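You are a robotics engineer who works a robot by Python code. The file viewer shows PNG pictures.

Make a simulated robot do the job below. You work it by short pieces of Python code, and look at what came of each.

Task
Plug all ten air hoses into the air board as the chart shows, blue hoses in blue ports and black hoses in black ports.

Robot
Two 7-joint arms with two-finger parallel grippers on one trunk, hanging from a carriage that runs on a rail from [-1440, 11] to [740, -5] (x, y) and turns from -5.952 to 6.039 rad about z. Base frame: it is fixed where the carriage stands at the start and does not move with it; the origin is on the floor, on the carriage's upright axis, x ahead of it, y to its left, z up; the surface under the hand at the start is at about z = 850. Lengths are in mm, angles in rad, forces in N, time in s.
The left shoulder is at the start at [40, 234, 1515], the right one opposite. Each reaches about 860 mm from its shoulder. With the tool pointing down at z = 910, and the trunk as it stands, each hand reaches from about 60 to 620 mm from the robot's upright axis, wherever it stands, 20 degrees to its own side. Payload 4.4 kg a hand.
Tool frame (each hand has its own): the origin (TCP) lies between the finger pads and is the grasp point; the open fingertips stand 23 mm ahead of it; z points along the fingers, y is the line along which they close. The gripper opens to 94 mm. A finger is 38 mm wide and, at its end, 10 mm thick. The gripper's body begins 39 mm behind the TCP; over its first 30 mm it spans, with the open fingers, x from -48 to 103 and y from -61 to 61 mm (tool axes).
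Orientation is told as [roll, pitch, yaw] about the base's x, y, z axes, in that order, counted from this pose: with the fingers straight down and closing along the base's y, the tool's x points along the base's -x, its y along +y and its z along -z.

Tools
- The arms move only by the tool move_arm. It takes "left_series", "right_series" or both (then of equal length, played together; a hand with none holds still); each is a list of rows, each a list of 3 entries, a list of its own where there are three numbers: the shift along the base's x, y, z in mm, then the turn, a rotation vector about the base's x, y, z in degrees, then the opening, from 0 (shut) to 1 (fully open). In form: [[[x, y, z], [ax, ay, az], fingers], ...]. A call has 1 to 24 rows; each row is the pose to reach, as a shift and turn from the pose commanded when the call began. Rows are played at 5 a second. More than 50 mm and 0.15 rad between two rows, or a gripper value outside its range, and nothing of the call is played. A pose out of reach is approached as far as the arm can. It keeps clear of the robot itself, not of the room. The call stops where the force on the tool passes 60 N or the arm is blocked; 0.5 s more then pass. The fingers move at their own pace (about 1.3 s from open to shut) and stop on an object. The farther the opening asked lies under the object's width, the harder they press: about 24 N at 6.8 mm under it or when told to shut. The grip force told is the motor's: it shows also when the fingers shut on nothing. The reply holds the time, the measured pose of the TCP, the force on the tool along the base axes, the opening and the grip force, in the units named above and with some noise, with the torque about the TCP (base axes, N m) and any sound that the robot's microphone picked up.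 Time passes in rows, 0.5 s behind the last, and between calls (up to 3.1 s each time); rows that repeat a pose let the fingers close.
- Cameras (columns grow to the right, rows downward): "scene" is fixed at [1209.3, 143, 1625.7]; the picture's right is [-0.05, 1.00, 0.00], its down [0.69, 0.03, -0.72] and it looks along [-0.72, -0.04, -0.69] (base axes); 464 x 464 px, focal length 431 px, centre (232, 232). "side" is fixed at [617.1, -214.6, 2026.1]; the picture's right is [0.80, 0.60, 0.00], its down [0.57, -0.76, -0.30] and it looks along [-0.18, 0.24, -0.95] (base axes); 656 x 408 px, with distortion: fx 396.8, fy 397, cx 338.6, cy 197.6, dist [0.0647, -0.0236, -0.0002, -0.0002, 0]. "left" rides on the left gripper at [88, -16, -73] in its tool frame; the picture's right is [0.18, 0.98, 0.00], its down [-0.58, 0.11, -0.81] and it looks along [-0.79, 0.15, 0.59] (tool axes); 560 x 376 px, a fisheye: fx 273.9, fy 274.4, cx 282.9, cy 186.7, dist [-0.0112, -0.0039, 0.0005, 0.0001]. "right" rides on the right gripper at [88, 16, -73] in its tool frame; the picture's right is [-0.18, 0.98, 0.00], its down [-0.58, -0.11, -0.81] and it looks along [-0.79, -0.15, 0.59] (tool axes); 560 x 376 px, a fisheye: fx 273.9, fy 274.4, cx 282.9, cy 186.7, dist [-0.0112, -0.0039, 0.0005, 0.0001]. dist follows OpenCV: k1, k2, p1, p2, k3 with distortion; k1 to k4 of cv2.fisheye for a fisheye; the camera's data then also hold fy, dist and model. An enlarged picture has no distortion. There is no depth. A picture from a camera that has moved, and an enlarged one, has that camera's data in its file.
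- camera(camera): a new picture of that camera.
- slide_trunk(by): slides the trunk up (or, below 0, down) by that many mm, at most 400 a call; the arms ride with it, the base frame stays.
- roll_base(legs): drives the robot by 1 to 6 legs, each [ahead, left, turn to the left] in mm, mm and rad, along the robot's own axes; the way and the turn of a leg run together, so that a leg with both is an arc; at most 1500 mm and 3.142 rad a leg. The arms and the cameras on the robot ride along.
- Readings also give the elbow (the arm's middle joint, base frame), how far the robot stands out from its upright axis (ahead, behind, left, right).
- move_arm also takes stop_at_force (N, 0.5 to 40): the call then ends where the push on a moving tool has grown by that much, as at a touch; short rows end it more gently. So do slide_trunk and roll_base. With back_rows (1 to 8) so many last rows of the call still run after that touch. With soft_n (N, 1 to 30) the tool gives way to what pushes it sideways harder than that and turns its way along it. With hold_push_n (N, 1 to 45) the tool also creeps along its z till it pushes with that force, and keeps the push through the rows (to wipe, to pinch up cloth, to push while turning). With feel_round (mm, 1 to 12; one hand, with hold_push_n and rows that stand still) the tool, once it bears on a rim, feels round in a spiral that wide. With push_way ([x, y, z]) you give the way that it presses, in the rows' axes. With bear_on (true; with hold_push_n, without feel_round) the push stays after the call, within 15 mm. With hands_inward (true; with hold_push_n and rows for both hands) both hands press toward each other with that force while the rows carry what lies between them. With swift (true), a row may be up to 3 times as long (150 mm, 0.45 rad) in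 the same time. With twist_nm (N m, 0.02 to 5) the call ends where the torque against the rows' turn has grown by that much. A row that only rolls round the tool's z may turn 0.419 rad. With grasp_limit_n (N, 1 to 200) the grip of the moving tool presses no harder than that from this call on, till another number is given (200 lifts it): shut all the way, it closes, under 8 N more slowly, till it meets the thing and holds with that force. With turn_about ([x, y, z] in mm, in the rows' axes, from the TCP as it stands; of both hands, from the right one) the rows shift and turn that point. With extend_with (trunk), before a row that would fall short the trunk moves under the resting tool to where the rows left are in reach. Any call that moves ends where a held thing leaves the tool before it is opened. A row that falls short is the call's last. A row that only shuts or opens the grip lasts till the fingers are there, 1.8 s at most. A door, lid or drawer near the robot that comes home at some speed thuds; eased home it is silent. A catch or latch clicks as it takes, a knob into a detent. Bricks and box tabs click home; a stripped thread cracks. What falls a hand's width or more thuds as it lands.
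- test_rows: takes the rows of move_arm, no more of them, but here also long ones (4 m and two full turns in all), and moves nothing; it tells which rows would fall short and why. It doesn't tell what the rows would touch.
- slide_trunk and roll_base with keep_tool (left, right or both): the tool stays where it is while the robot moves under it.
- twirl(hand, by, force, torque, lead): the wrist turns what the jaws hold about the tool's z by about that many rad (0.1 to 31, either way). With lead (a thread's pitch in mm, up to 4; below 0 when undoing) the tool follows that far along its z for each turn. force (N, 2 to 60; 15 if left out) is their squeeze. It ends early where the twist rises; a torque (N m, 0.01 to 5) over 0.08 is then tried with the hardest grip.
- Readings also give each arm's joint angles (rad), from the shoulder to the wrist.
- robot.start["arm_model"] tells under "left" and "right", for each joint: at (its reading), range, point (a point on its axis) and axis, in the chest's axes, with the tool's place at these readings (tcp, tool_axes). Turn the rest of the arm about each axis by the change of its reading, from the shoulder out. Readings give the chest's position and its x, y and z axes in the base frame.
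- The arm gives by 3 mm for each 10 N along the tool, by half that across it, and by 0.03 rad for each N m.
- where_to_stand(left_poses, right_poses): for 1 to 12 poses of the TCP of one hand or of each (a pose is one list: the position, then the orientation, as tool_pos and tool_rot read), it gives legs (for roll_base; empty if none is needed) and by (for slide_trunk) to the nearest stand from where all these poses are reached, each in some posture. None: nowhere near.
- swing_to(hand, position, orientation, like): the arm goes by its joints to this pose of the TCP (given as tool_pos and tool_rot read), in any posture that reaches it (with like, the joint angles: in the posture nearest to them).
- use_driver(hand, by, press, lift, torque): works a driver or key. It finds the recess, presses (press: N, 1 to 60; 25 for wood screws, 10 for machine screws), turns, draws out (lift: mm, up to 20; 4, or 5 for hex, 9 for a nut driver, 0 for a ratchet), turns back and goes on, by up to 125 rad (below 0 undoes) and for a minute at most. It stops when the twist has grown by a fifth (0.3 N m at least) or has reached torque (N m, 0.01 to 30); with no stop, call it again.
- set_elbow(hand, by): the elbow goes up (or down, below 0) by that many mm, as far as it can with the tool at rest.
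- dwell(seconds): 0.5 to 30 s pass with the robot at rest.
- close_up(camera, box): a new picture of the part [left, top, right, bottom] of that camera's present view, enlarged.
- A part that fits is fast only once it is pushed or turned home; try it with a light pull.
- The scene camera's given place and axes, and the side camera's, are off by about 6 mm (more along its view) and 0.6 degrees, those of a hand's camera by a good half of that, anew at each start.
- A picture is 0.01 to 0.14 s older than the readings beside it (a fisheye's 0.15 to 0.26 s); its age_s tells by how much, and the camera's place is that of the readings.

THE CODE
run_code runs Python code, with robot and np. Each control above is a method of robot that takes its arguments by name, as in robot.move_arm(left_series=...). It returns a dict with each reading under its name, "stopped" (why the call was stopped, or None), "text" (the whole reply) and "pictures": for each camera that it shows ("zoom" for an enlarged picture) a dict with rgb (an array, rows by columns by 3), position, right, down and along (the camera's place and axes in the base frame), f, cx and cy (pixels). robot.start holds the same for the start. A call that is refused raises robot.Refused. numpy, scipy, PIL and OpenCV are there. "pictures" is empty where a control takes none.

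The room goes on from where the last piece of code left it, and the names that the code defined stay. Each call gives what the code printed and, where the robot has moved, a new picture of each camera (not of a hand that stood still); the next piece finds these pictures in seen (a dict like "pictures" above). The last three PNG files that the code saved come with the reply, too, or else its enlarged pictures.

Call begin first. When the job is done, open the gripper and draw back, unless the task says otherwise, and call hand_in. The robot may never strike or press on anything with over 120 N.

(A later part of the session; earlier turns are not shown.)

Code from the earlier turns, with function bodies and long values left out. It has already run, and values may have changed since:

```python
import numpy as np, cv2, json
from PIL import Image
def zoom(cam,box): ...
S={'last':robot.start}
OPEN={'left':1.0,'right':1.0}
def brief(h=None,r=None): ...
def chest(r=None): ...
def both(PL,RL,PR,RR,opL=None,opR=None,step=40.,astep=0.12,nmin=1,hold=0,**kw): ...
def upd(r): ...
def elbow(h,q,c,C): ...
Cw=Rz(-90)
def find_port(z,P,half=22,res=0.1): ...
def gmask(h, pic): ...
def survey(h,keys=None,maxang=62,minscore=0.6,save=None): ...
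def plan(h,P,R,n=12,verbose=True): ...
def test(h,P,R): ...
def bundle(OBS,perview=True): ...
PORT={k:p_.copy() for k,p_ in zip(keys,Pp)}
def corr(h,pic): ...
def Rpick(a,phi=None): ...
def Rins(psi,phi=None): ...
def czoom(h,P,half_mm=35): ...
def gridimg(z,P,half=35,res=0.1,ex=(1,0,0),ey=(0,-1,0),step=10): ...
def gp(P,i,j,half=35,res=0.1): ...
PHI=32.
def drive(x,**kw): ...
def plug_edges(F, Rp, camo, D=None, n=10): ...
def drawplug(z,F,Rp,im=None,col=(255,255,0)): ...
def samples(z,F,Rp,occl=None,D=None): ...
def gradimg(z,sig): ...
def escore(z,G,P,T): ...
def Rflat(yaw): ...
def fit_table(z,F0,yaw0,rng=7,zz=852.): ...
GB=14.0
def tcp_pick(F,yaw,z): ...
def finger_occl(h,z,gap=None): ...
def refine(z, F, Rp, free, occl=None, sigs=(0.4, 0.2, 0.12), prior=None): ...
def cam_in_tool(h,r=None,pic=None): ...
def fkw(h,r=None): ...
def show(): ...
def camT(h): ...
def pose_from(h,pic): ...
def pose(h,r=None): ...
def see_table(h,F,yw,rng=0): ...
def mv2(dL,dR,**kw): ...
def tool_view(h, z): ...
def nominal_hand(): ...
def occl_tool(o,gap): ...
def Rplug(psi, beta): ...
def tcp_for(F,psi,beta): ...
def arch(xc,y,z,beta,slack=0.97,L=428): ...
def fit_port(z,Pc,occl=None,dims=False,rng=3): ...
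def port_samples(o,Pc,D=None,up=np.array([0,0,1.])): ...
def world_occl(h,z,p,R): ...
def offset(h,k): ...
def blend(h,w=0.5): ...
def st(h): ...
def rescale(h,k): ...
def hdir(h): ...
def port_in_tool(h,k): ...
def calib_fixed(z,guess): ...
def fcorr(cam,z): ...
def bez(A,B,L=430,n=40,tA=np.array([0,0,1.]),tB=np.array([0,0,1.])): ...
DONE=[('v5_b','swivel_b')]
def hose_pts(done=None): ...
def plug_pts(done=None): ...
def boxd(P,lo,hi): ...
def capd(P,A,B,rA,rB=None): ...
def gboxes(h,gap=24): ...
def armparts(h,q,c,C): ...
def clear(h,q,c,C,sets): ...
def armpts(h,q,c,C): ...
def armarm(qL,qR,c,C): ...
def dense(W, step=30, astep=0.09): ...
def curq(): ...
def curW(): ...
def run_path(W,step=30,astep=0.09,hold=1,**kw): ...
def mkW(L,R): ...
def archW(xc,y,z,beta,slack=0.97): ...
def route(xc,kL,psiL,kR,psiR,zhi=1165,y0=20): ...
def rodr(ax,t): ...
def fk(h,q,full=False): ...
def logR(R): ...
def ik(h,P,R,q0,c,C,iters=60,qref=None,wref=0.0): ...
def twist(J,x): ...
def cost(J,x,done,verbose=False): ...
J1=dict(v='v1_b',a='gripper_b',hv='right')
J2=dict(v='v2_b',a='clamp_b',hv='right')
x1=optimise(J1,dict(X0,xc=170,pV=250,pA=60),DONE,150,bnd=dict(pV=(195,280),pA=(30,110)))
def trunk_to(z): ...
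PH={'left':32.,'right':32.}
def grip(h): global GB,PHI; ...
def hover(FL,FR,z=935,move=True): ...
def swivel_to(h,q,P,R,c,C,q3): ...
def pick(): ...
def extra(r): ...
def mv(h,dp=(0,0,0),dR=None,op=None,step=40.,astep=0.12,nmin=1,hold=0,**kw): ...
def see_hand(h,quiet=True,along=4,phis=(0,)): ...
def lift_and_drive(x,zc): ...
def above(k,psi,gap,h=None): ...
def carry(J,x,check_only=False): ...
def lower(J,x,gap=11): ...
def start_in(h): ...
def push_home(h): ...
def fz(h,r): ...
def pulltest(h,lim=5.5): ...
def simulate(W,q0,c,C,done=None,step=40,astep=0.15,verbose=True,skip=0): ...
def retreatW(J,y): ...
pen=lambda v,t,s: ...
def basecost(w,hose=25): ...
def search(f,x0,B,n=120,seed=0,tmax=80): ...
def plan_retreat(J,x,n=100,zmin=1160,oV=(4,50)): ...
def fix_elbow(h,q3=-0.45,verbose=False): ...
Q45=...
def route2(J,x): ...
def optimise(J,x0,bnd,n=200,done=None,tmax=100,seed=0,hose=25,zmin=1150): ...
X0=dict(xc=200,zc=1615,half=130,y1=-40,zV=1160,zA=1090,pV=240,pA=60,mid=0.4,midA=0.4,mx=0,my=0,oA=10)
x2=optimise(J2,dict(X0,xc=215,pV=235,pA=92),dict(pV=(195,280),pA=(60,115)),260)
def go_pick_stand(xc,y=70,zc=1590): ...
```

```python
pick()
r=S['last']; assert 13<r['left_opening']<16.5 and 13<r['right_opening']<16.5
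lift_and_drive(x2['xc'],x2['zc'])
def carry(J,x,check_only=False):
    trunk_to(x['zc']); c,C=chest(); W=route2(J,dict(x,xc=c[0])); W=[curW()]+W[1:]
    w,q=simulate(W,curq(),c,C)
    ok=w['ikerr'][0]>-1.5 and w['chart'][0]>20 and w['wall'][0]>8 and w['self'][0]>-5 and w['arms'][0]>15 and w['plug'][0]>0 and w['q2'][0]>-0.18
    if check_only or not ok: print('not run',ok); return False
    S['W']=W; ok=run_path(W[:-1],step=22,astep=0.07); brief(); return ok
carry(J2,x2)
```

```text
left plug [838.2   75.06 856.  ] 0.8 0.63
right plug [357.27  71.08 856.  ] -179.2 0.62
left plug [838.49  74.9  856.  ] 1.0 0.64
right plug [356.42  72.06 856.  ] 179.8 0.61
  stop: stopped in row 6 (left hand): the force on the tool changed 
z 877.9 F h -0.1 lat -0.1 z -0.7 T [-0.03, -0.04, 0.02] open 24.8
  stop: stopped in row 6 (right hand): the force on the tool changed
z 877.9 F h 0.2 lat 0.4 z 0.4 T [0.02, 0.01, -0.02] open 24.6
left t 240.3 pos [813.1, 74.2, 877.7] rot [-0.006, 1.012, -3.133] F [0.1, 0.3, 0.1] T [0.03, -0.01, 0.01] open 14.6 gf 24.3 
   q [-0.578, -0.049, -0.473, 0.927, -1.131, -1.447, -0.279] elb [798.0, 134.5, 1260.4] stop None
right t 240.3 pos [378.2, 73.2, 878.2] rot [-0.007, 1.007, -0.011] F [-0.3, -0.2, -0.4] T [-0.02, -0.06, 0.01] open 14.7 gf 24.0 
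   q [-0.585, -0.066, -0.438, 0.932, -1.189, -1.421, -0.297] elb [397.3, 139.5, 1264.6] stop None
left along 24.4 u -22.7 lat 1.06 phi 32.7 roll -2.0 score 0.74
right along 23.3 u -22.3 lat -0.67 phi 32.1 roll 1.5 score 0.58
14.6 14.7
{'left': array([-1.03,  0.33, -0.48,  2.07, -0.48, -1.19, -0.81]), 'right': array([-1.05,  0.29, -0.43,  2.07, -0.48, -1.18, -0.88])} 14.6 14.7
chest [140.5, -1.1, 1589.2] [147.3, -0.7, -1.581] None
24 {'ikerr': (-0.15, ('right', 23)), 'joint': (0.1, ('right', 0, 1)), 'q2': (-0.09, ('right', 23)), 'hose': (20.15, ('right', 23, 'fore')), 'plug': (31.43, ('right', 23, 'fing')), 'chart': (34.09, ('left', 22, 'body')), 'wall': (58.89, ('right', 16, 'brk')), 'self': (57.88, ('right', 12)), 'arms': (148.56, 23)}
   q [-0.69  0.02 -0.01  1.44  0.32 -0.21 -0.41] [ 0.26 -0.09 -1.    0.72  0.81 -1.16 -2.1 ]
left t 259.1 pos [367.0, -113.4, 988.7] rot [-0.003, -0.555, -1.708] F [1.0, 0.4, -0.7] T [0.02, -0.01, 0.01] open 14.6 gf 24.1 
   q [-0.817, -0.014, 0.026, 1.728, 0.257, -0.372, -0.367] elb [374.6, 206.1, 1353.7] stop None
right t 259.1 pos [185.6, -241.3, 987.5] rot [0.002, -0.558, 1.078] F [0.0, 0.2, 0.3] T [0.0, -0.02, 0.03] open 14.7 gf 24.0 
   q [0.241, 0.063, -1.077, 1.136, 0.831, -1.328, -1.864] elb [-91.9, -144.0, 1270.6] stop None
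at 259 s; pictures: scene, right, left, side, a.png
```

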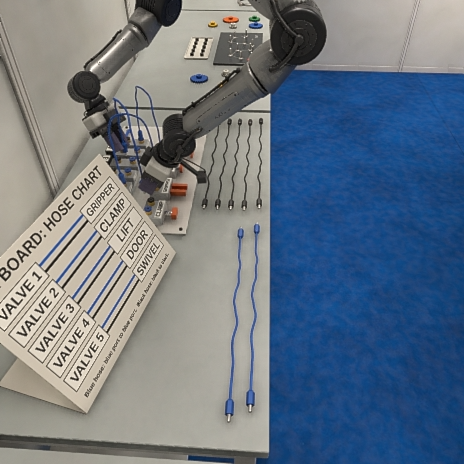

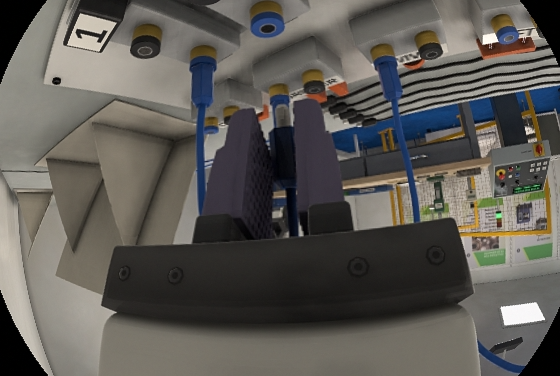

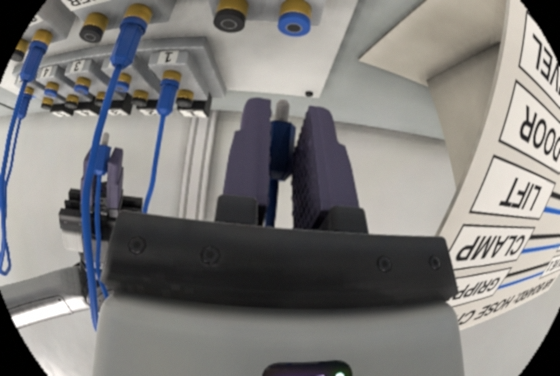

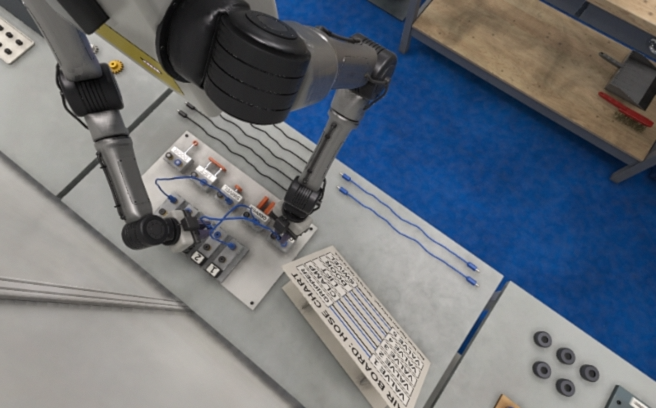

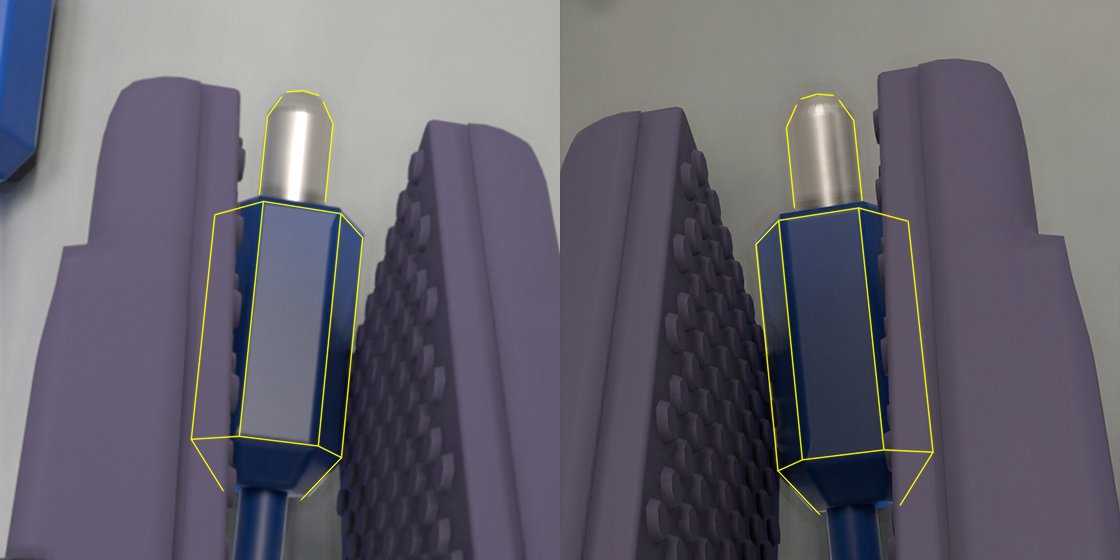

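```python
lower(J2,x2); ims=[]
for h in ('right','left'):
    dep,im=start_in(h); ims.append(im)
Image.fromarray(np.vstack(ims)).save('b.png')
Image.fromarray(zoom('scene',[80,60,230,220])['rgb']).save('c.png')
```

```text
left along 23.9 u -21.3 lat 0.70 phi 30.6 roll 0.1 score 0.73
right along 22.2 u -18.3 lat -0.00 phi 33.1 roll 2.1 score 0.67
right v2_b port seen [ 2.2  -2.4   0.77] 0.77 tip->port h 0.22 lat 2.73 z -12.39 lean [-0.04  0.04]
right v2_b port seen [ 2.41 -2.59  0.06] 0.77 tip->port h 1.21 lat -0.78 z -2.36 lean [-0.01  0.1 ]
right v2_b port seen [ 1.45 -2.59  0.4 ] 0.76 tip->port h 0.08 lat -0.27 z -2.84 lean [-0.13  0.1 ]
  stop: stopped in row 11 (right hand): the force on the tool change
z 934.8 F h -1.2 lat -0.5 z -3.0 T [0.01, 0.04, -0.02] open 14.7
right v2_b port seen [ 2.54 -1.54  0.05] 0.8 tip->port h 0.12 lat -0.19 z 5.36 lean [-0.14  0.49]
left clamp_b port seen [2.45 0.36 0.04] 0.78 tip->port h 1.45 lat -1.83 z -10.73 lean [-0.03 -0.3 ]
left clamp_b port seen [1.83 0.22 0.27] 0.79 tip->port h 1.44 lat 0.20 z -3.13 lean [-0.09 -0.32]
left clamp_b port seen [ 2.41  0.19 -0.77] 0.8 tip->port h -0.24 lat -0.36 z -3.03 lean [-0.08 -0.3 ]
  stop: stopped in row 13 (left hand): the force on the tool changed
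z 936.0 F h -0.5 lat -1.3 z -2.7 T [0.05, -0.02, 0.03] open 14.6
left clamp_b port seen [ 1.83 -0.32 -0.94] 0.8 tip->port h -1.65 lat -0.53 z 5.44 lean [-0.04 -0.28]
at 270 s; pictures: scene, right, left, side, a.png, b.png, c.png
```

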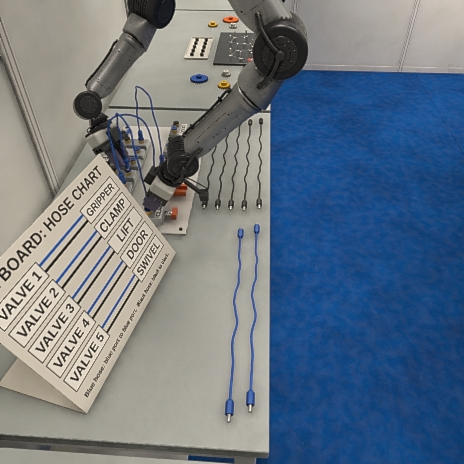

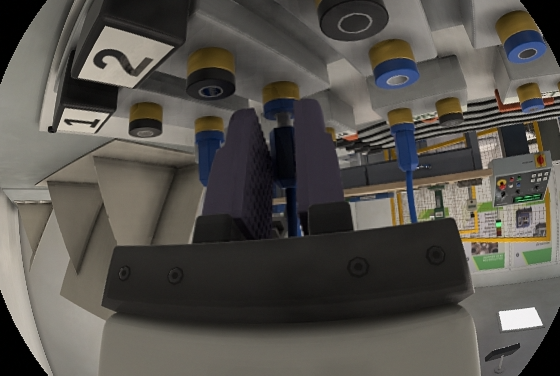

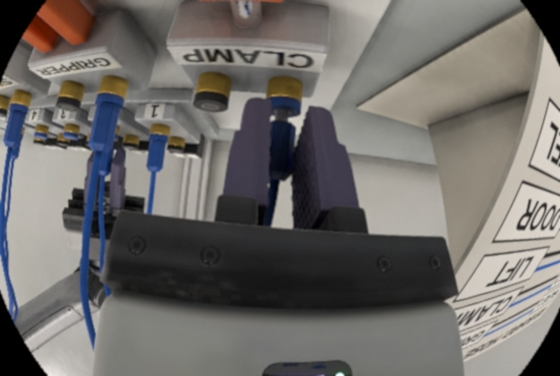

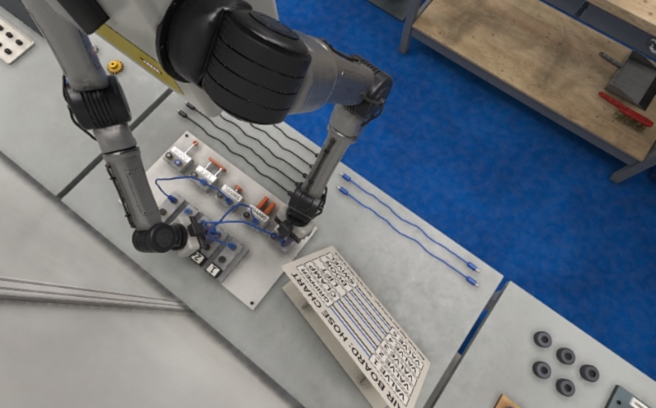

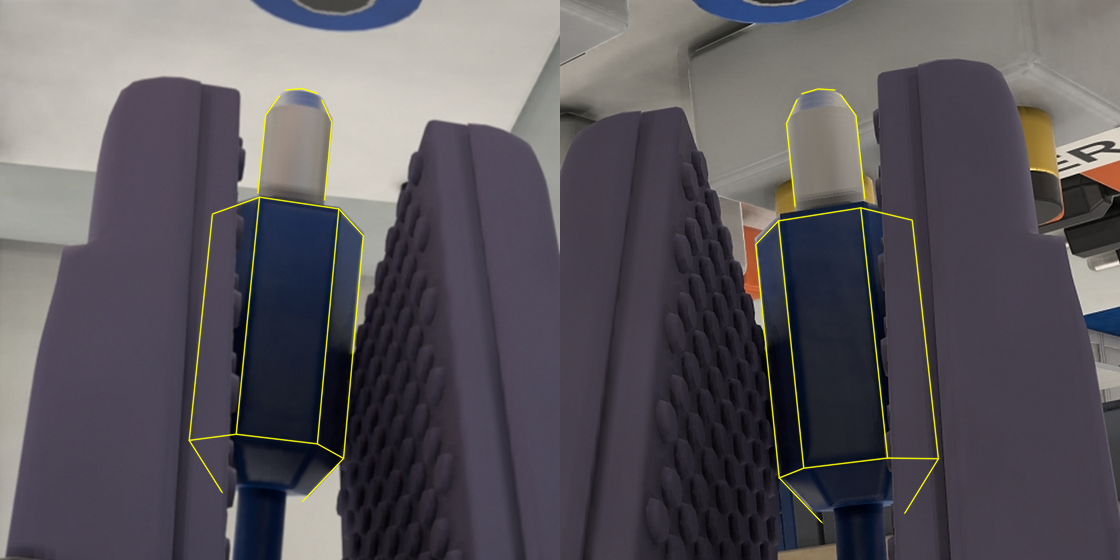

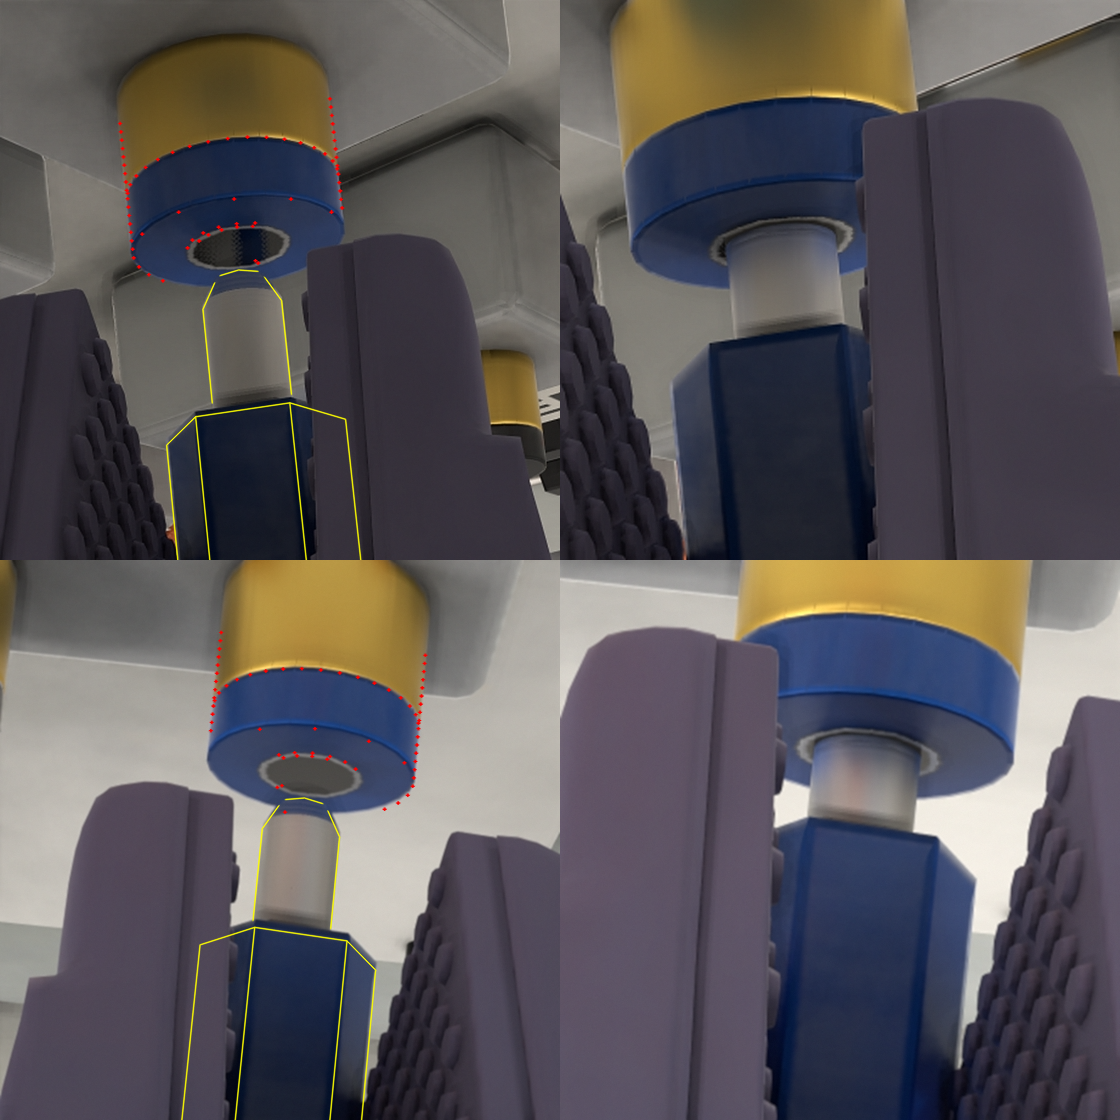

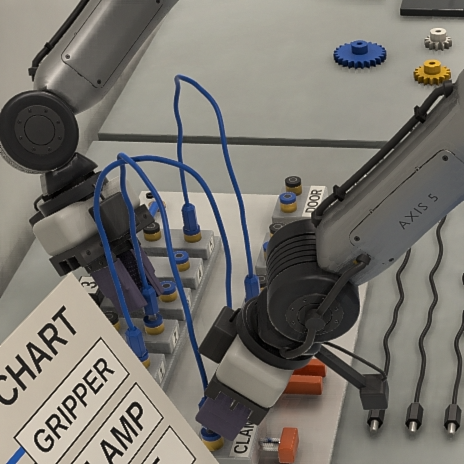

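```python
def finish(order=('right','left'),op=0.24):
    ok=True
    for h in order:
        snap,im=push_home(h); good=snap and pulltest(h); ok&=bool(good)
    if ok:
        r=both(None,None,None,None,opL=op,opR=op,hold=4); brief()
    Image.fromarray(np.hstack([czoom(h,PORT[S['job'][h][0]]+[0,0,6],22)['rgb'] for h in ('left','right')])).save('a.png')
    return ok
ok=finish(); print(ok)
if ok:
    DONE.append((J2['v'],J2['a'])); print(plan_retreat(J2,x2))
```

```text
>> heard: snap
  stop: stopped in row 15 (right hand): the force on the tool change
z 926.9 F h -0.4 lat -0.7 z 0.1 T [0.09, 0.03, 0.01] open 14.7
right v2_b snap True
right pull -7.39 rise 0.9 cmd 2
   repress 13.67 rest [-2.0, 0.7, 3.7]
  >> heard: snap
  stop: stopped in row 16 (left hand): the force on the tool changed
z 927.7 F h -1.3 lat 0.9 z 0.0 T [-0.06, -0.04, 0.01] open 14.6
left clamp_b snap True
left pull -9.7 rise 0.5 cmd 3.2
   repress 11.36 rest [-1.1, -0.5, 2.6]
left t 285.5 pos [368.6, -110.9, 925.9] rot [0.003, -0.568, -1.71] F [0.3, 0.5, -0.8] T [-0.01, 0.0, 0.01] open 22.6 gf 0.0 
   q [-0.698, 0.03, -0.023, 1.447, 0.291, -0.19, -0.361] elb [386.8, 172.9, 1325.2] stop None
right t 285.5 pos [185.6, -245.4, 927.2] rot [-0.009, -0.564, 1.086] F [-0.3, -0.3, 0.6] T [-0.01, -0.01, -0.03] open 22.6 gf 0.0 
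   q [0.284, -0.072, -1.056, 0.728, 0.874, -1.147, -2.087] elb [-40.8, -158.3, 1276.2] stop None
True
{'oV': 32.3, 'oA': 25.0, 'zV': 1160.0, 'zA': 1059.3, 'half': 170.1, 'y1': -62.2, 'mx': 44.9, 'mid': 0.4, 'beta': 90.0} cost 1.3
25 {'ikerr': (-0.48, ('left', 3)), 'joint': (0.11, ('right', 18, 4)), 'q2': (-0.03, ('left', 7)), 'chart': (33.77, ('left', 0, 'body')), 'wall': (30.48, ('right', 7, 'brk')), 'self': (51.81, ('right', 12)), 'arms': (174.93, 0), 'hose': (22.1, ('left', 2, 'fing')), 'plug': (69.34, ('left', 2, 'fing'))}
   q [-0.95  0.46 -0.62  2.06 -0.45 -1.26 -0.64] [-0.96  0.44 -0.58  2.07 -0.45 -1.25 -0.7 ]
True
at 286 s; pictures: scene, right, left, side, a.png
```

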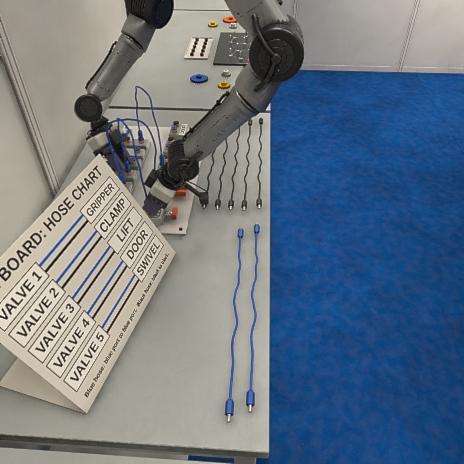

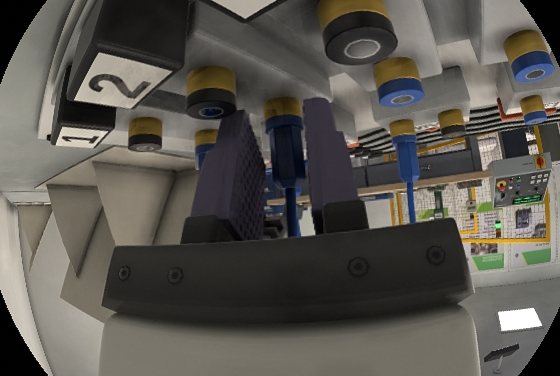

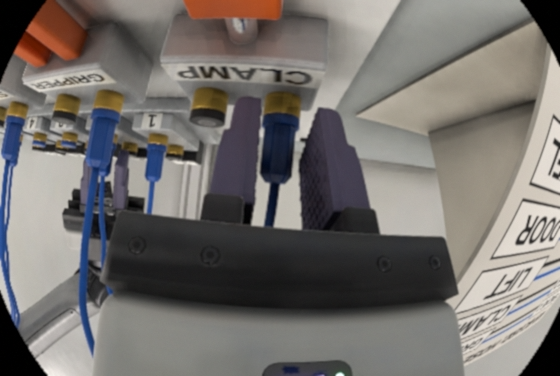

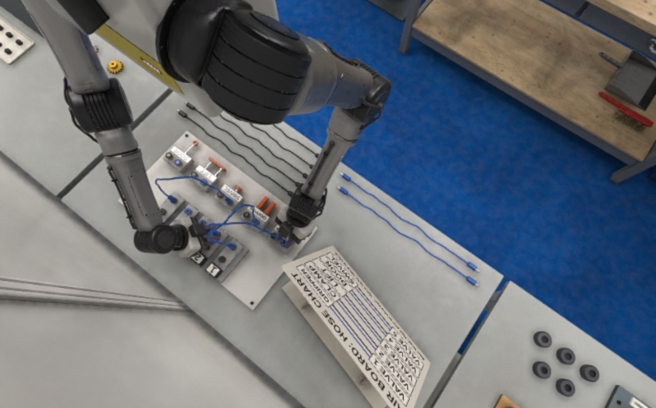

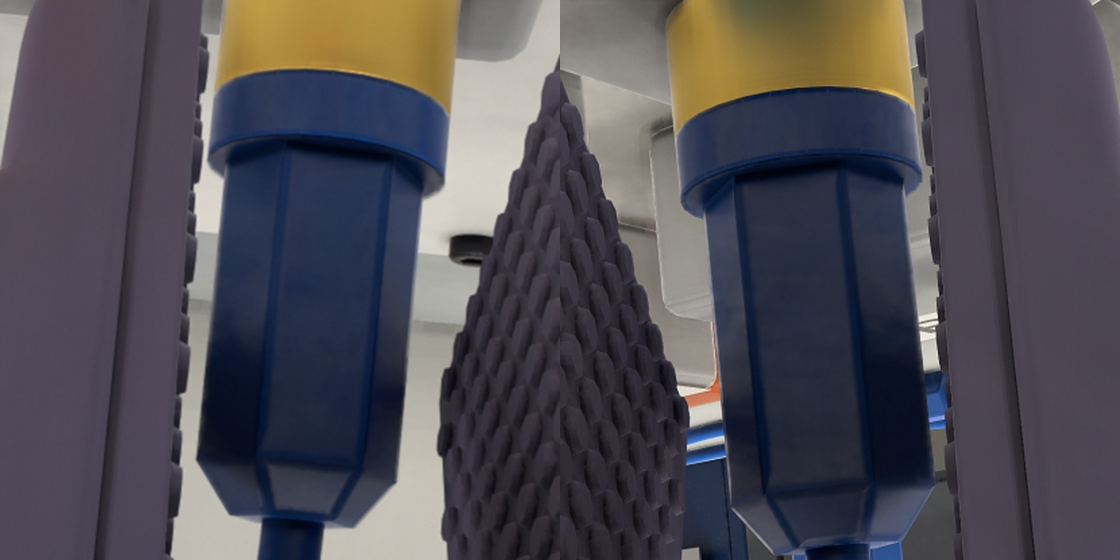

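```python
def retreat():
    ok=run_path(S['RW'][:3],step=10) and run_path(S['RW'][2:],step=30); brief()
    Image.fromarray(zoom('scene',[80,60,230,220])['rgb']).save('a.png'); Image.fromarray(zoom('side',[110,120,330,320])['rgb']).save('b.png'); return ok
retreat()
J4=dict(v='v4_b',a='door_b',hv='left'); J3=dict(v='v3_b',a='lift_b',hv='left')
x4=optimise(J4,dict(X0,xc=40,pV=-50,pA=130),dict(pV=(-95,-10),pA=(85,150)),200,tmax=80)
```

```text
left t 295.5 pos [350.1, 49.1, 1074.2] rot [-0.001, 0.231, -3.135] F [0.2, 0.4, 0.1] T [0.02, 0.01, 0.04] open 22.6 gf 0.2 
   q [-0.955, 0.456, -0.613, 2.072, -0.456, -1.269, -0.646] elb [524.2, 223.7, 1411.8] stop None
right t 295.5 pos [-69.8, 49.6, 1072.2] rot [0.0, 0.222, -0.004] F [1.2, -0.6, -0.6] T [0.03, -0.01, -0.02] open 22.6 gf 0.1 
   q [-0.902, 0.517, -0.681, 2.072, -0.428, -1.292, -0.6] elb [-257.3, 210.5, 1404.4] stop None
{'xc': 67.4, 'zc': 1630.0, 'half': 145.0, 'y1': -60.0, 'zV': 1150.0, 'zA': 1150.0, 'pV': -79.4, 'pA': 150.0, 'mid': 0.9, 'midA': 0.9, 'mx': -1.4, 'my': -19.8, 'oA': 0.0} cost 0.76
twist -37
23 {'ikerr': (-0.5, ('right', 8)), 'joint': (0.12, ('left', 15, 6)), 'q2': (0.01, ('left', 22)), 'hose': (18.07, ('left', 18, 'fing')), 'plug': (30.95, ('left', 22, 'fing')), 'chart': (106.94, ('left', 14, 'elbow')), 'wall': (43.75, ('left', 15, 'cam')), 'self': (65.17, ('left', 0)), 'arms': (126.72, 20)}
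   q [ 0.3   0.01 -1.1   0.78  0.85 -1.27 -2.32] [-0.48  0.32 -0.54  1.42  0.62 -0.39 -0.95]
at 296 s; pictures: scene, right, left, side, a.png, b.png
```

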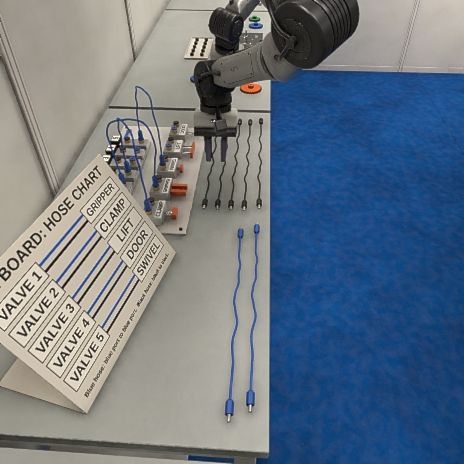

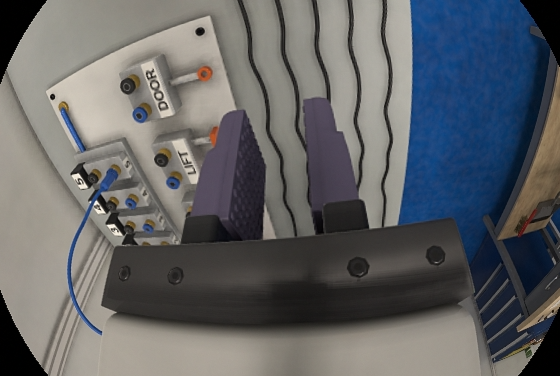

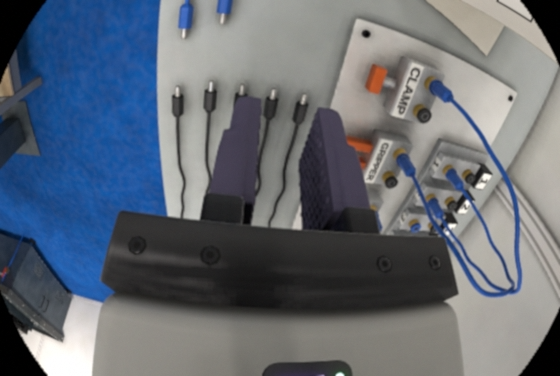

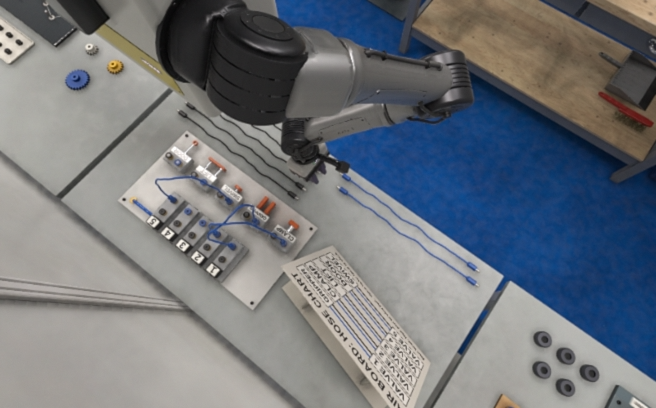

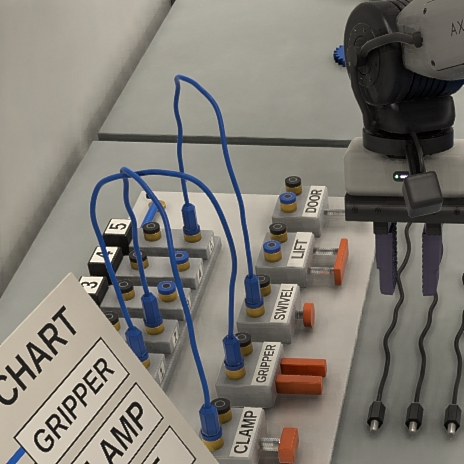

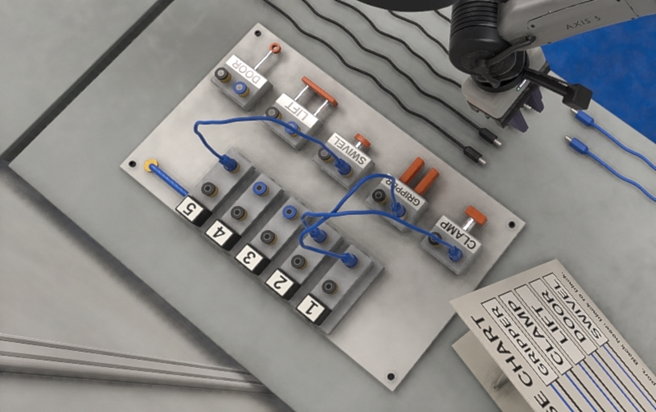

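```python
def statics(k,plugged):
    P=[]; t=np.radians(np.arange(0,360,15))
    for kk,p in PORT.items():
        if kk==k: continue
        for dz in ((0,-5,-10)): P.append(p+np.c_[9.4*np.cos(t),9.4*np.sin(t),np.full(len(t),dz)])
        if kk in plugged:
            for dz in (5,12,19,24): P.append(p+np.c_[8*np.cos(t),8*np.sin(t),np.full(len(t),dz)])
    for i in range(1,6):
        p=PORT['v%d_k'%i]; g=np.array([[p[0]+a,p[1]-b,z] for a in np.linspace(-17.5,17.5,15) for b in np.linspace(22,50,12) for z in (903.5,898)]); P.append(g)
    return np.vstack(P)
def seat_clear(k,psi,phi,gb,plugged,gap=22.6):
    global PHI,GB
    PHI,GB=phi,gb; p,R=above(k,psi,-14.5); Pl=(statics(k,plugged)-p)@R; d=[]
    for sg in (1,-1):
        Q=Pl*[1,sg,1]; d+=[boxd(Q,(-19,7,3),(19,gap/2+10,23)).min(),boxd(Q,(-19.5,7,-38),(19.5,gap/2+14,3)).min()]
    d.append(boxd(Pl,(-27,-56,-98),(27,56,-37)).min()); return min(d)
plugged={k for ab in DONE for k in ab}
for k,rng_ in (('v4_b',range(255,341,10)),('door_b',range(60,161,10)),('v3_b',range(250,321,10)),('lift_b',range(60,161,10))):
    print(k,{p:round(seat_clear(k,p,32,14,plugged),1) for p in rng_})
allb={k for k in PORT if k.endswith('_b')}
for phi,gb in ((32,14),(30,19.5)):
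    print(phi,gb)
    for k,rng_ in (('v3_k',range(170,371,15)),('lift_k',range(40,181,10))):
        print(k,{p:float(round(seat_clear(k,p,phi,gb,set(PORT)),1)) for p in rng_})
grip('left')
```

```text
v4_b {255: np.float64(5.0), 265: np.float64(6.4), 275: np.float64(6.3), 285: np.float64(4.9), 295: np.float64(2.6), 305: np.float64(0.7), 315: np.float64(1.7), 325: np.float64(6.2), 335: np.float64(10.1)}
door_b {60: np.float64(14.5), 70: np.float64(13.0), 80: np.float64(11.4), 90: np.float64(9.6), 100: np.float64(7.5), 110: np.float64(5.1), 120: np.float64(2.2), 130: np.float64(-1.6), 140: np.float64(-3.5), 150: np.float64(-3.4), 160: np.float64(-1.3)}
v3_b {250: np.float64(4.0), 260: np.float64(5.7), 270: np.float64(7.6), 280: np.float64(5.7), 290: np.float64(3.9), 300: np.float64(1.3), 310: np.float64(0.6), 320: np.float64(3.6)}
lift_b {60: np.float64(14.3), 70: np.float64(12.8), 80: np.float64(11.2), 90: np.float64(9.3), 100: np.float64(7.2), 110: np.float64(4.8), 120: np.float64(1.9), 130: np.float64(-1.8), 140: np.float64(-3.7), 150: np.float64(-3.7), 160: np.float64(-1.6)}
32 14
v3_k {170: 3.5, 185: -0.9, 200: -3.7, 215: -4.0, 230: -4.0, 245: -4.1, 260: -4.1, 275: -3.7, 290: -3.9, 305: -4.0, 320: -3.7, 335: -3.9, 350: -2.7, 365: 2.1}
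lift_k {40: -8.8, 50: -4.2, 60: -0.5, 70: 2.3, 80: 4.8, 90: 7.3, 100: 8.0, 110: 7.1, 120: 7.8, 130: 10.0, 140: 9.8, 150: 6.4, 160: 8.7, 170: 11.1, 180: 13.0}
30 19.5
v3_k {170: 7.4, 185: 3.6, 200: 0.9, 215: 0.9, 230: 0.9, 245: 0.9, 260: 0.9, 275: 1.0, 290: 0.9, 305: 0.9, 320: 0.9, 335: 0.9, 350: 2.5, 365: 5.9}
lift_k {40: -4.7, 50: -2.7, 60: 0.7, 70: 4.7, 80: 8.0, 90: 8.5, 100: 7.9, 110: 7.1, 120: 7.9, 130: 10.2, 140: 11.6, 150: 9.9, 160: 12.6, 170: 15.1, 180: 16.7}
at 296 s; pictures: none, as the robot has not moved
```

```python
x4=optimise(J4,dict(x4,pV=-78,pA=108,zA=1100,midA=0.6),dict(pV=(-100,-76),pA=(85,110)),150,tmax=70)
go_pick_stand(625)
hover((869,113),(386,111)); brief()
```

```text
{'xc': 87.0, 'zc': 1630.0, 'half': 145.0, 'y1': -60.0, 'zV': 1150.0, 'zA': 1111.6, 'pV': -76.3, 'pA': 110.0, 'mid': 0.5, 'midA': 0.5, 'mx': 23.3, 'my': -19.4, 'oA': 0.0} cost 1.67
twist -74
21 {'ikerr': (-0.13, ('left', 20)), 'joint': (0.11, ('right', 13, 1)), 'q2': (-0.1, ('right', 13)), 'hose': (18.69, ('left', 20, 'fore2')), 'plug': (30.7, ('left', 20, 'fing')), 'chart': (103.73, ('left', 12, 'elbow')), 'wall': (45.48, ('left', 13, 'brk')), 'self': (62.78, ('left', 10)), 'arms': (120.79, 20)}
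   q [ 0.31 -0.02 -1.11  0.74  0.87 -1.24 -2.27] [-0.66 -0.03 -0.14  1.41  0.2  -0.22 -0.47]
left elbow by 15.4 -> [-1.04, 0.325, -0.466, 2.073, -0.478, -1.192, -0.812]
right elbow by 19.9 -> [-1.023, 0.351, -0.48, 2.073, -0.461, -1.192, -0.817]
6 {'ikerr': (-0.02, ('left', 5)), 'joint': (0.13, ('left', 0, 1)), 'q2': (0.05, ('left', 5)), 'hose': (148.38, ('left', 0, 'body')), 'plug': (178.09, ('left', 5, 'body')), 'chart': (167.19, ('left', 5, 'fing')), 'wall': (335.2, ('left', 0, 'upper')), 'self': (27.5, ('right', 5)), 'arms': (92.58, 5)}
   q [-0.86  0.05 -0.46  1.53 -1.17 -1.57 -0.57] [-0.85  0.06 -0.48  1.54 -1.16 -1.58 -0.58]
chest [616.9, -4.5, 1592.0] [618.7, -9.1, -1.563] None
left plug [870.98 110.83 856.  ] 0.6 0.63
right plug [389.89 109.44 856.  ] -179.4 0.54
left t 305.1 pos [838.7, 112.4, 933.6] rot [0.005, 1.012, -3.133] F [-0.6, 0.7, -1.3] T [0.0, 0.01, -0.01] open 37.5 gf 0.1 
   q [-0.777, 0.0, -0.478, 1.211, -1.185, -1.494, -0.353] elb [836.9, 198.2, 1304.0] stop None
right t 305.1 pos [416.4, 110.7, 937.9] rot [-0.007, 1.013, -0.001] F [-1.2, -0.4, 0.2] T [-0.03, -0.03, 0.0] open 37.7 gf 0.0 
   q [-0.766, -0.028, -0.511, 1.196, -1.196, -1.532, -0.344] elb [409.6, 195.1, 1304.3] stop None
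at 305 s; pictures: scene, right, left, side, a.png
```

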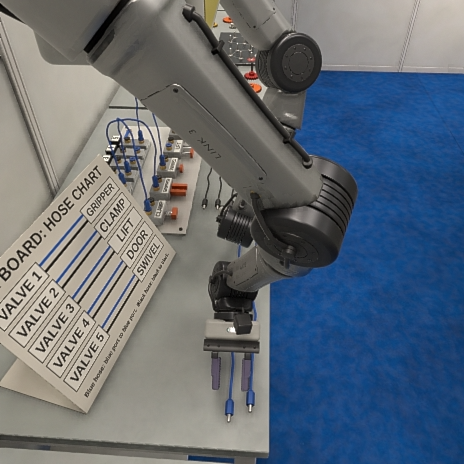

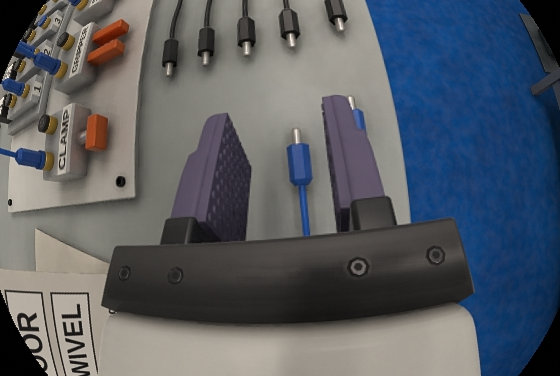

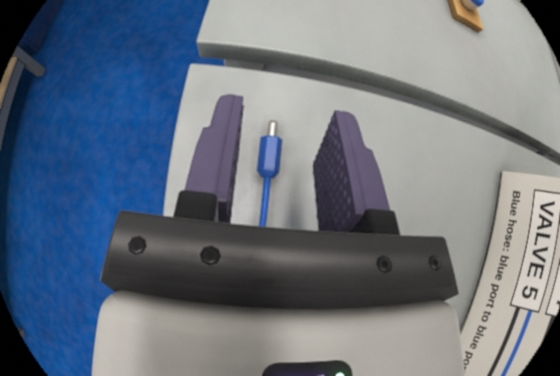

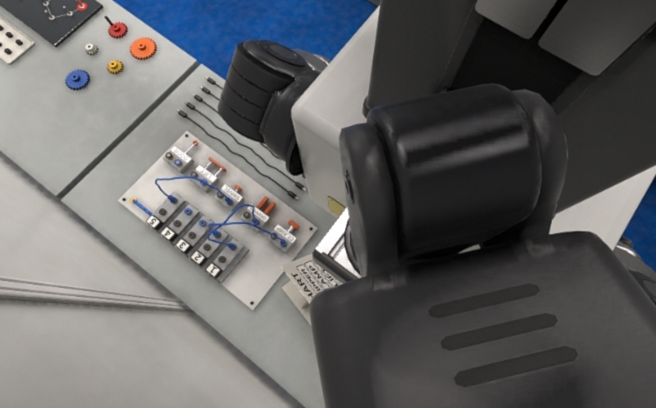

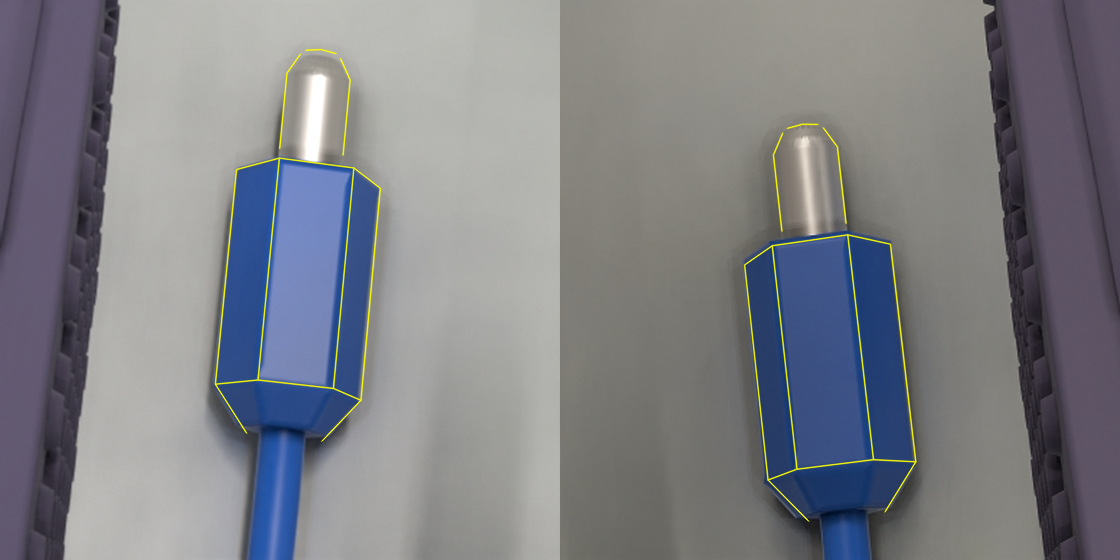

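```python
pick()
r=S['last']; assert 13<r['left_opening']<16.5 and 13<r['right_opening']<16.5
lift_and_drive(x4['xc'],x4['zc'])
carry(J4,x4)
```

```text
left plug [870.35 111.68 856.  ] 0.5 0.63
right plug [390.95 111.1  856.  ] 179.6 0.6
left plug [871.42 109.76 856.  ] 0.8 0.64
right plug [390.38 108.29 856.  ] 179.8 0.62
  stop: stopped in row 8 (left hand): the force on the tool changed 
z 878.1 F h 0.5 lat 0.4 z 0.1 T [-0.01, -0.01, 0.0] open 24.7
  stop: stopped in row 7 (right hand): the force on the tool changed
z 877.9 F h 1.0 lat -0.3 z 1.8 T [0.04, 0.09, 0.0] open 24.7
left t 314.7 pos [844.9, 109.7, 878.9] rot [-0.009, 1.012, -3.135] F [-1.0, -0.5, 0.1] T [-0.02, 0.03, 0.01] open 14.6 gf 23.9 
   q [-0.606, -0.047, -0.461, 0.867, -1.168, -1.405, -0.208] elb [820.4, 146.7, 1268.9] stop None
right t 314.7 pos [411.7, 109.4, 878.4] rot [-0.002, 1.012, -0.006] F [-0.9, -0.2, -0.1] T [0.04, -0.03, 0.02] open 14.8 gf 24.0 
   q [-0.585, -0.08, -0.49, 0.817, -1.175, -1.429, -0.173] elb [427.4, 134.8, 1266.6] stop None
left along 25.7 u -22.5 lat 0.92 phi 32.3 roll -2.3 score 0.73
right along 23.6 u -21.3 lat -0.65 phi 32.7 roll 1.5 score 0.63
14.6 14.8
{'left': array([-1.03,  0.31, -0.47,  2.06, -0.48, -1.18, -0.83]), 'right': array([-1.02,  0.33, -0.47,  2.05, -0.48, -1.19, -0.81])} 14.6 14.8
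chest [87.8, 0.3, 1591.8] [89.2, -3.0, -1.574] None
23 {'ikerr': (-0.13, ('left', 22)), 'joint': (0.11, ('right', 15, 1)), 'q2': (-0.1, ('right', 15)), 'hose': (18.55, ('left', 22, 'fore2')), 'plug': (30.71, ('left', 22, 'fing')), 'chart': (102.52, ('left', 14, 'elbow')), 'wall': (45.47, ('left', 15, 'brk')), 'self': (62.84, ('left', 11)), 'arms': (120.79, 22)}
   q [ 0.31 -0.03 -1.1   0.74  0.86 -1.24 -2.28] [-0.67 -0.03 -0.14  1.41  0.2  -0.22 -0.46]
left t 333.8 pos [84.6, -245.7, 988.5] rot [-0.004, -0.556, 1.813] F [0.4, 0.1, 0.3] T [-0.02, 0.01, 0.0] open 14.6 gf 24.2 
   q [0.339, 0.147, -1.234, 1.162, 0.942, -1.377, -2.019] elb [348.4, -172.6, 1280.2] stop None
right t 333.8 pos [-60.7, -110.3, 986.4] rot [0.002, -0.564, -1.22] F [-0.1, -0.2, -0.6] T [-0.01, 0.03, 0.01] open 14.8 gf 23.9 
   q [-0.801, -0.028, -0.127, 1.703, 0.143, -0.372, -0.426] elb [-131.3, 205.2, 1347.5] stop None
at 334 s; pictures: scene, right, left, side, a.png
```

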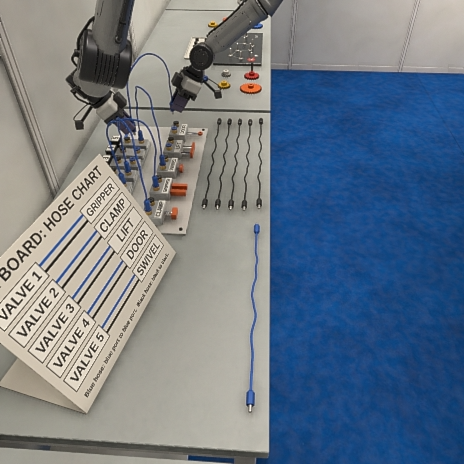

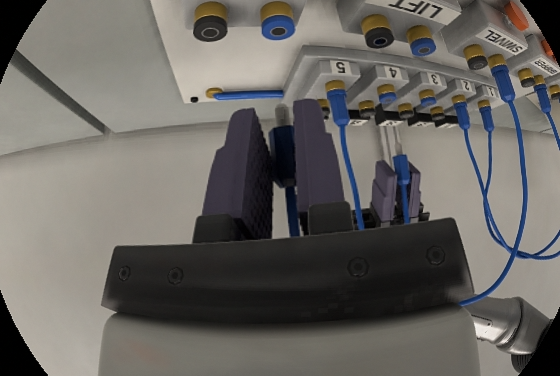

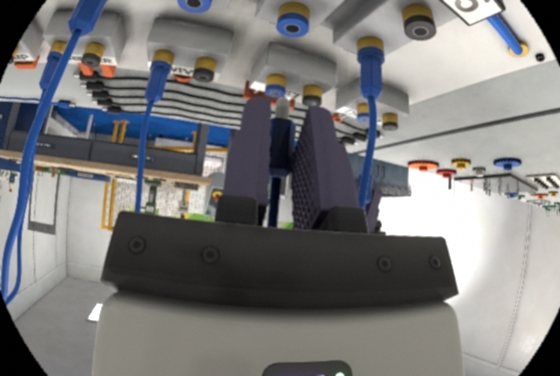

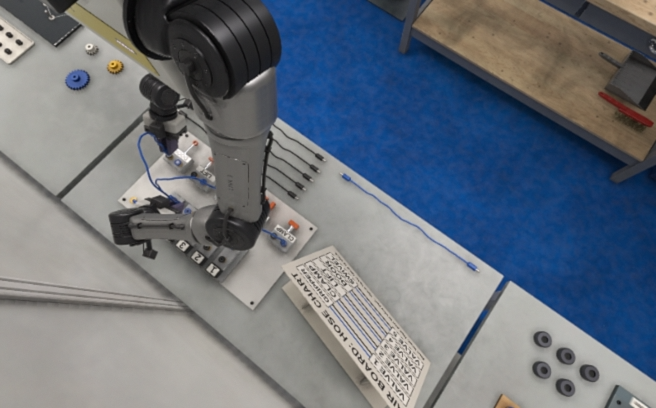

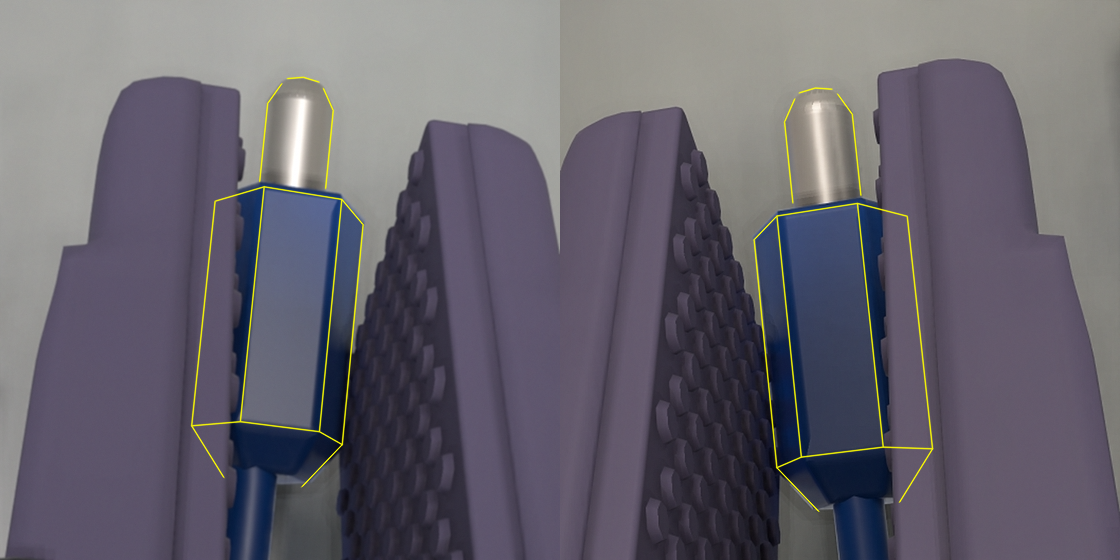

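```python
def plug_both(J,x,order=None):
    order=order or (J['hv'],'left' if J['hv']=='right' else 'right')
    lower(J,x); ims=[]; deps=[]
    for h in order:
        dep,im=start_in(h); ims.append(im); deps.append(dep)
    Image.fromarray(np.vstack(ims)).save('b.png'); print('depths',deps)
    if min(deps)<3.2: return False
    ok=finish(order); print('ok',ok)
    if ok: DONE.append((J['v'],J['a']))
    return ok
if plug_both(J4,x4): print(plan_retreat(J4,x4))
```

```text
left along 25.5 u -21.7 lat 0.73 phi 31.4 roll -2.0 score 0.70
right along 23.1 u -20.0 lat -0.21 phi 30.6 roll -0.0 score 0.65
left v4_b port seen [ 0.61 -0.84 -0.01] 0.78 tip->port h 1.67 lat 0.58 z -10.28 lean [ 0.12 -0.11]
left v4_b port seen [ 0.6   0.86 -0.47] 0.76 tip->port h -0.79 lat 0.23 z -3.04 lean [ 0.13 -0.16]
left v4_b port seen [ 0.05  0.87 -0.09] 0.77 tip->port h -0.85 lat -0.02 z -2.77 lean [ 0.12 -0.16]
left v4_b port seen [ 0.81 -0.21  0.14] 0.76 tip->port h -0.58 lat -0.32 z -3.08 lean [ 0.21 -0.05]
  stop: stopped in row 12 (left hand): the force on the tool changed
z 937.6 F h 0.4 lat -1.2 z -3.5 T [-0.11, -0.03, 0.02] open 14.6
left v4_b port seen [0.65 0.51 0.47] 0.77 tip->port h 0.30 lat -0.01 z 5.57 lean [0.02 0.18]
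right door_b port seen [0.93 1.6  0.63] 0.81 tip->port h 1.58 lat -2.04 z -12.49 lean [0.05 0.26]
right door_b port seen [2.49 1.4  0.03] 0.79 tip->port h 1.02 lat -0.03 z -2.51 lean [0.09 0.22]
right door_b port seen [1.05 2.02 1.24] 0.81 tip->port h -0.34 lat 0.15 z -2.89 lean [0.13 0.19]
  stop: stopped in row 12 (right hand): the force on the tool change
z 935.6 F h -1.5 lat 0.6 z 0.4 T [-0.02, -0.01, 0.02] open 14.8
right door_b port seen [2.75 1.08 0.22] 0.72 tip->port h -0.66 lat -0.10 z 4.61 lean [ 0.18 -0.14]
depths [np.float64(5.572418763811697), np.float64(4.6146441281214265)]
  >> heard: snap
  stop: stopped in row 15 (left hand): the force on the tool changed
z 929.2 F h 1.1 lat -0.3 z -0.5 T [0.03, 0.06, 0.03] open 14.6
left v4_b snap True
left pull -10.15 rise 1.1 cmd 3.2
   repress 10.21 rest [-0.8, 0.2, 2.4]
  >> heard: snap
  stop: stopped in row 16 (right hand): the force on the tool change
z 926.5 F h -0.5 lat -0.6 z 0.4 T [-0.02, -0.02, 0.02] open 14.8
right door_b snap True
right pull -6.71 rise 1.5 cmd 2
   repress 11.91 rest [3.1, 0.8, -1.6]
left t 361.0 pos [84.9, -246.1, 930.2] rot [0.002, -0.563, 1.805] F [0.5, -1.3, 0.5] T [0.01, 0.02, 0.03] open 22.4 gf 0.0 
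   q [0.346, 0.016, -1.223, 0.796, 0.962, -1.23, -2.22] elb [298.5, -173.0, 1282.9] stop None
right t 361.0 pos [-58.6, -107.9, 928.9] rot [0.0, -0.556, -1.22] F [0.6, 0.7, -0.5] T [0.0, 0.02, 0.02] open 22.4 gf 0.1 
   q [-0.679, -0.01, -0.15, 1.442, 0.164, -0.232, -0.415] elb [-139.2, 172.2, 1317.2] stop None
ok True
{'oV': 24.3, 'oA': 25.0, 'zV': 1160.0, 'zA': 1059.3, 'half': 210.1, 'y1': -14.5, 'mx': 44.9, 'mid': 0.4, 'beta': 90.0} cost 0.3
24 {'ikerr': (-0.4, ('right', 3)), 'joint': (0.12, ('left', 16, 4)), 'q2': (-0.04, ('right', 7)), 'chart': (76.86, ('left', 13, 'cam')), 'wall': (21.89, ('left', 7, 'brk')), 'self': (53.19, ('left', 23)), 'arms': (148.42, 0), 'hose': (18.86, ('left', 2, 'fing')), 'plug': (70.32, ('right', 2, 'fing'))}
   q [-0.93  0.48 -0.64  2.07 -0.44 -1.27 -0.64] [-0.98  0.43 -0.57  2.07 -0.46 -1.24 -0.7 ]
True
at 361 s; pictures: scene, right, left, side, b.png, a.png
```

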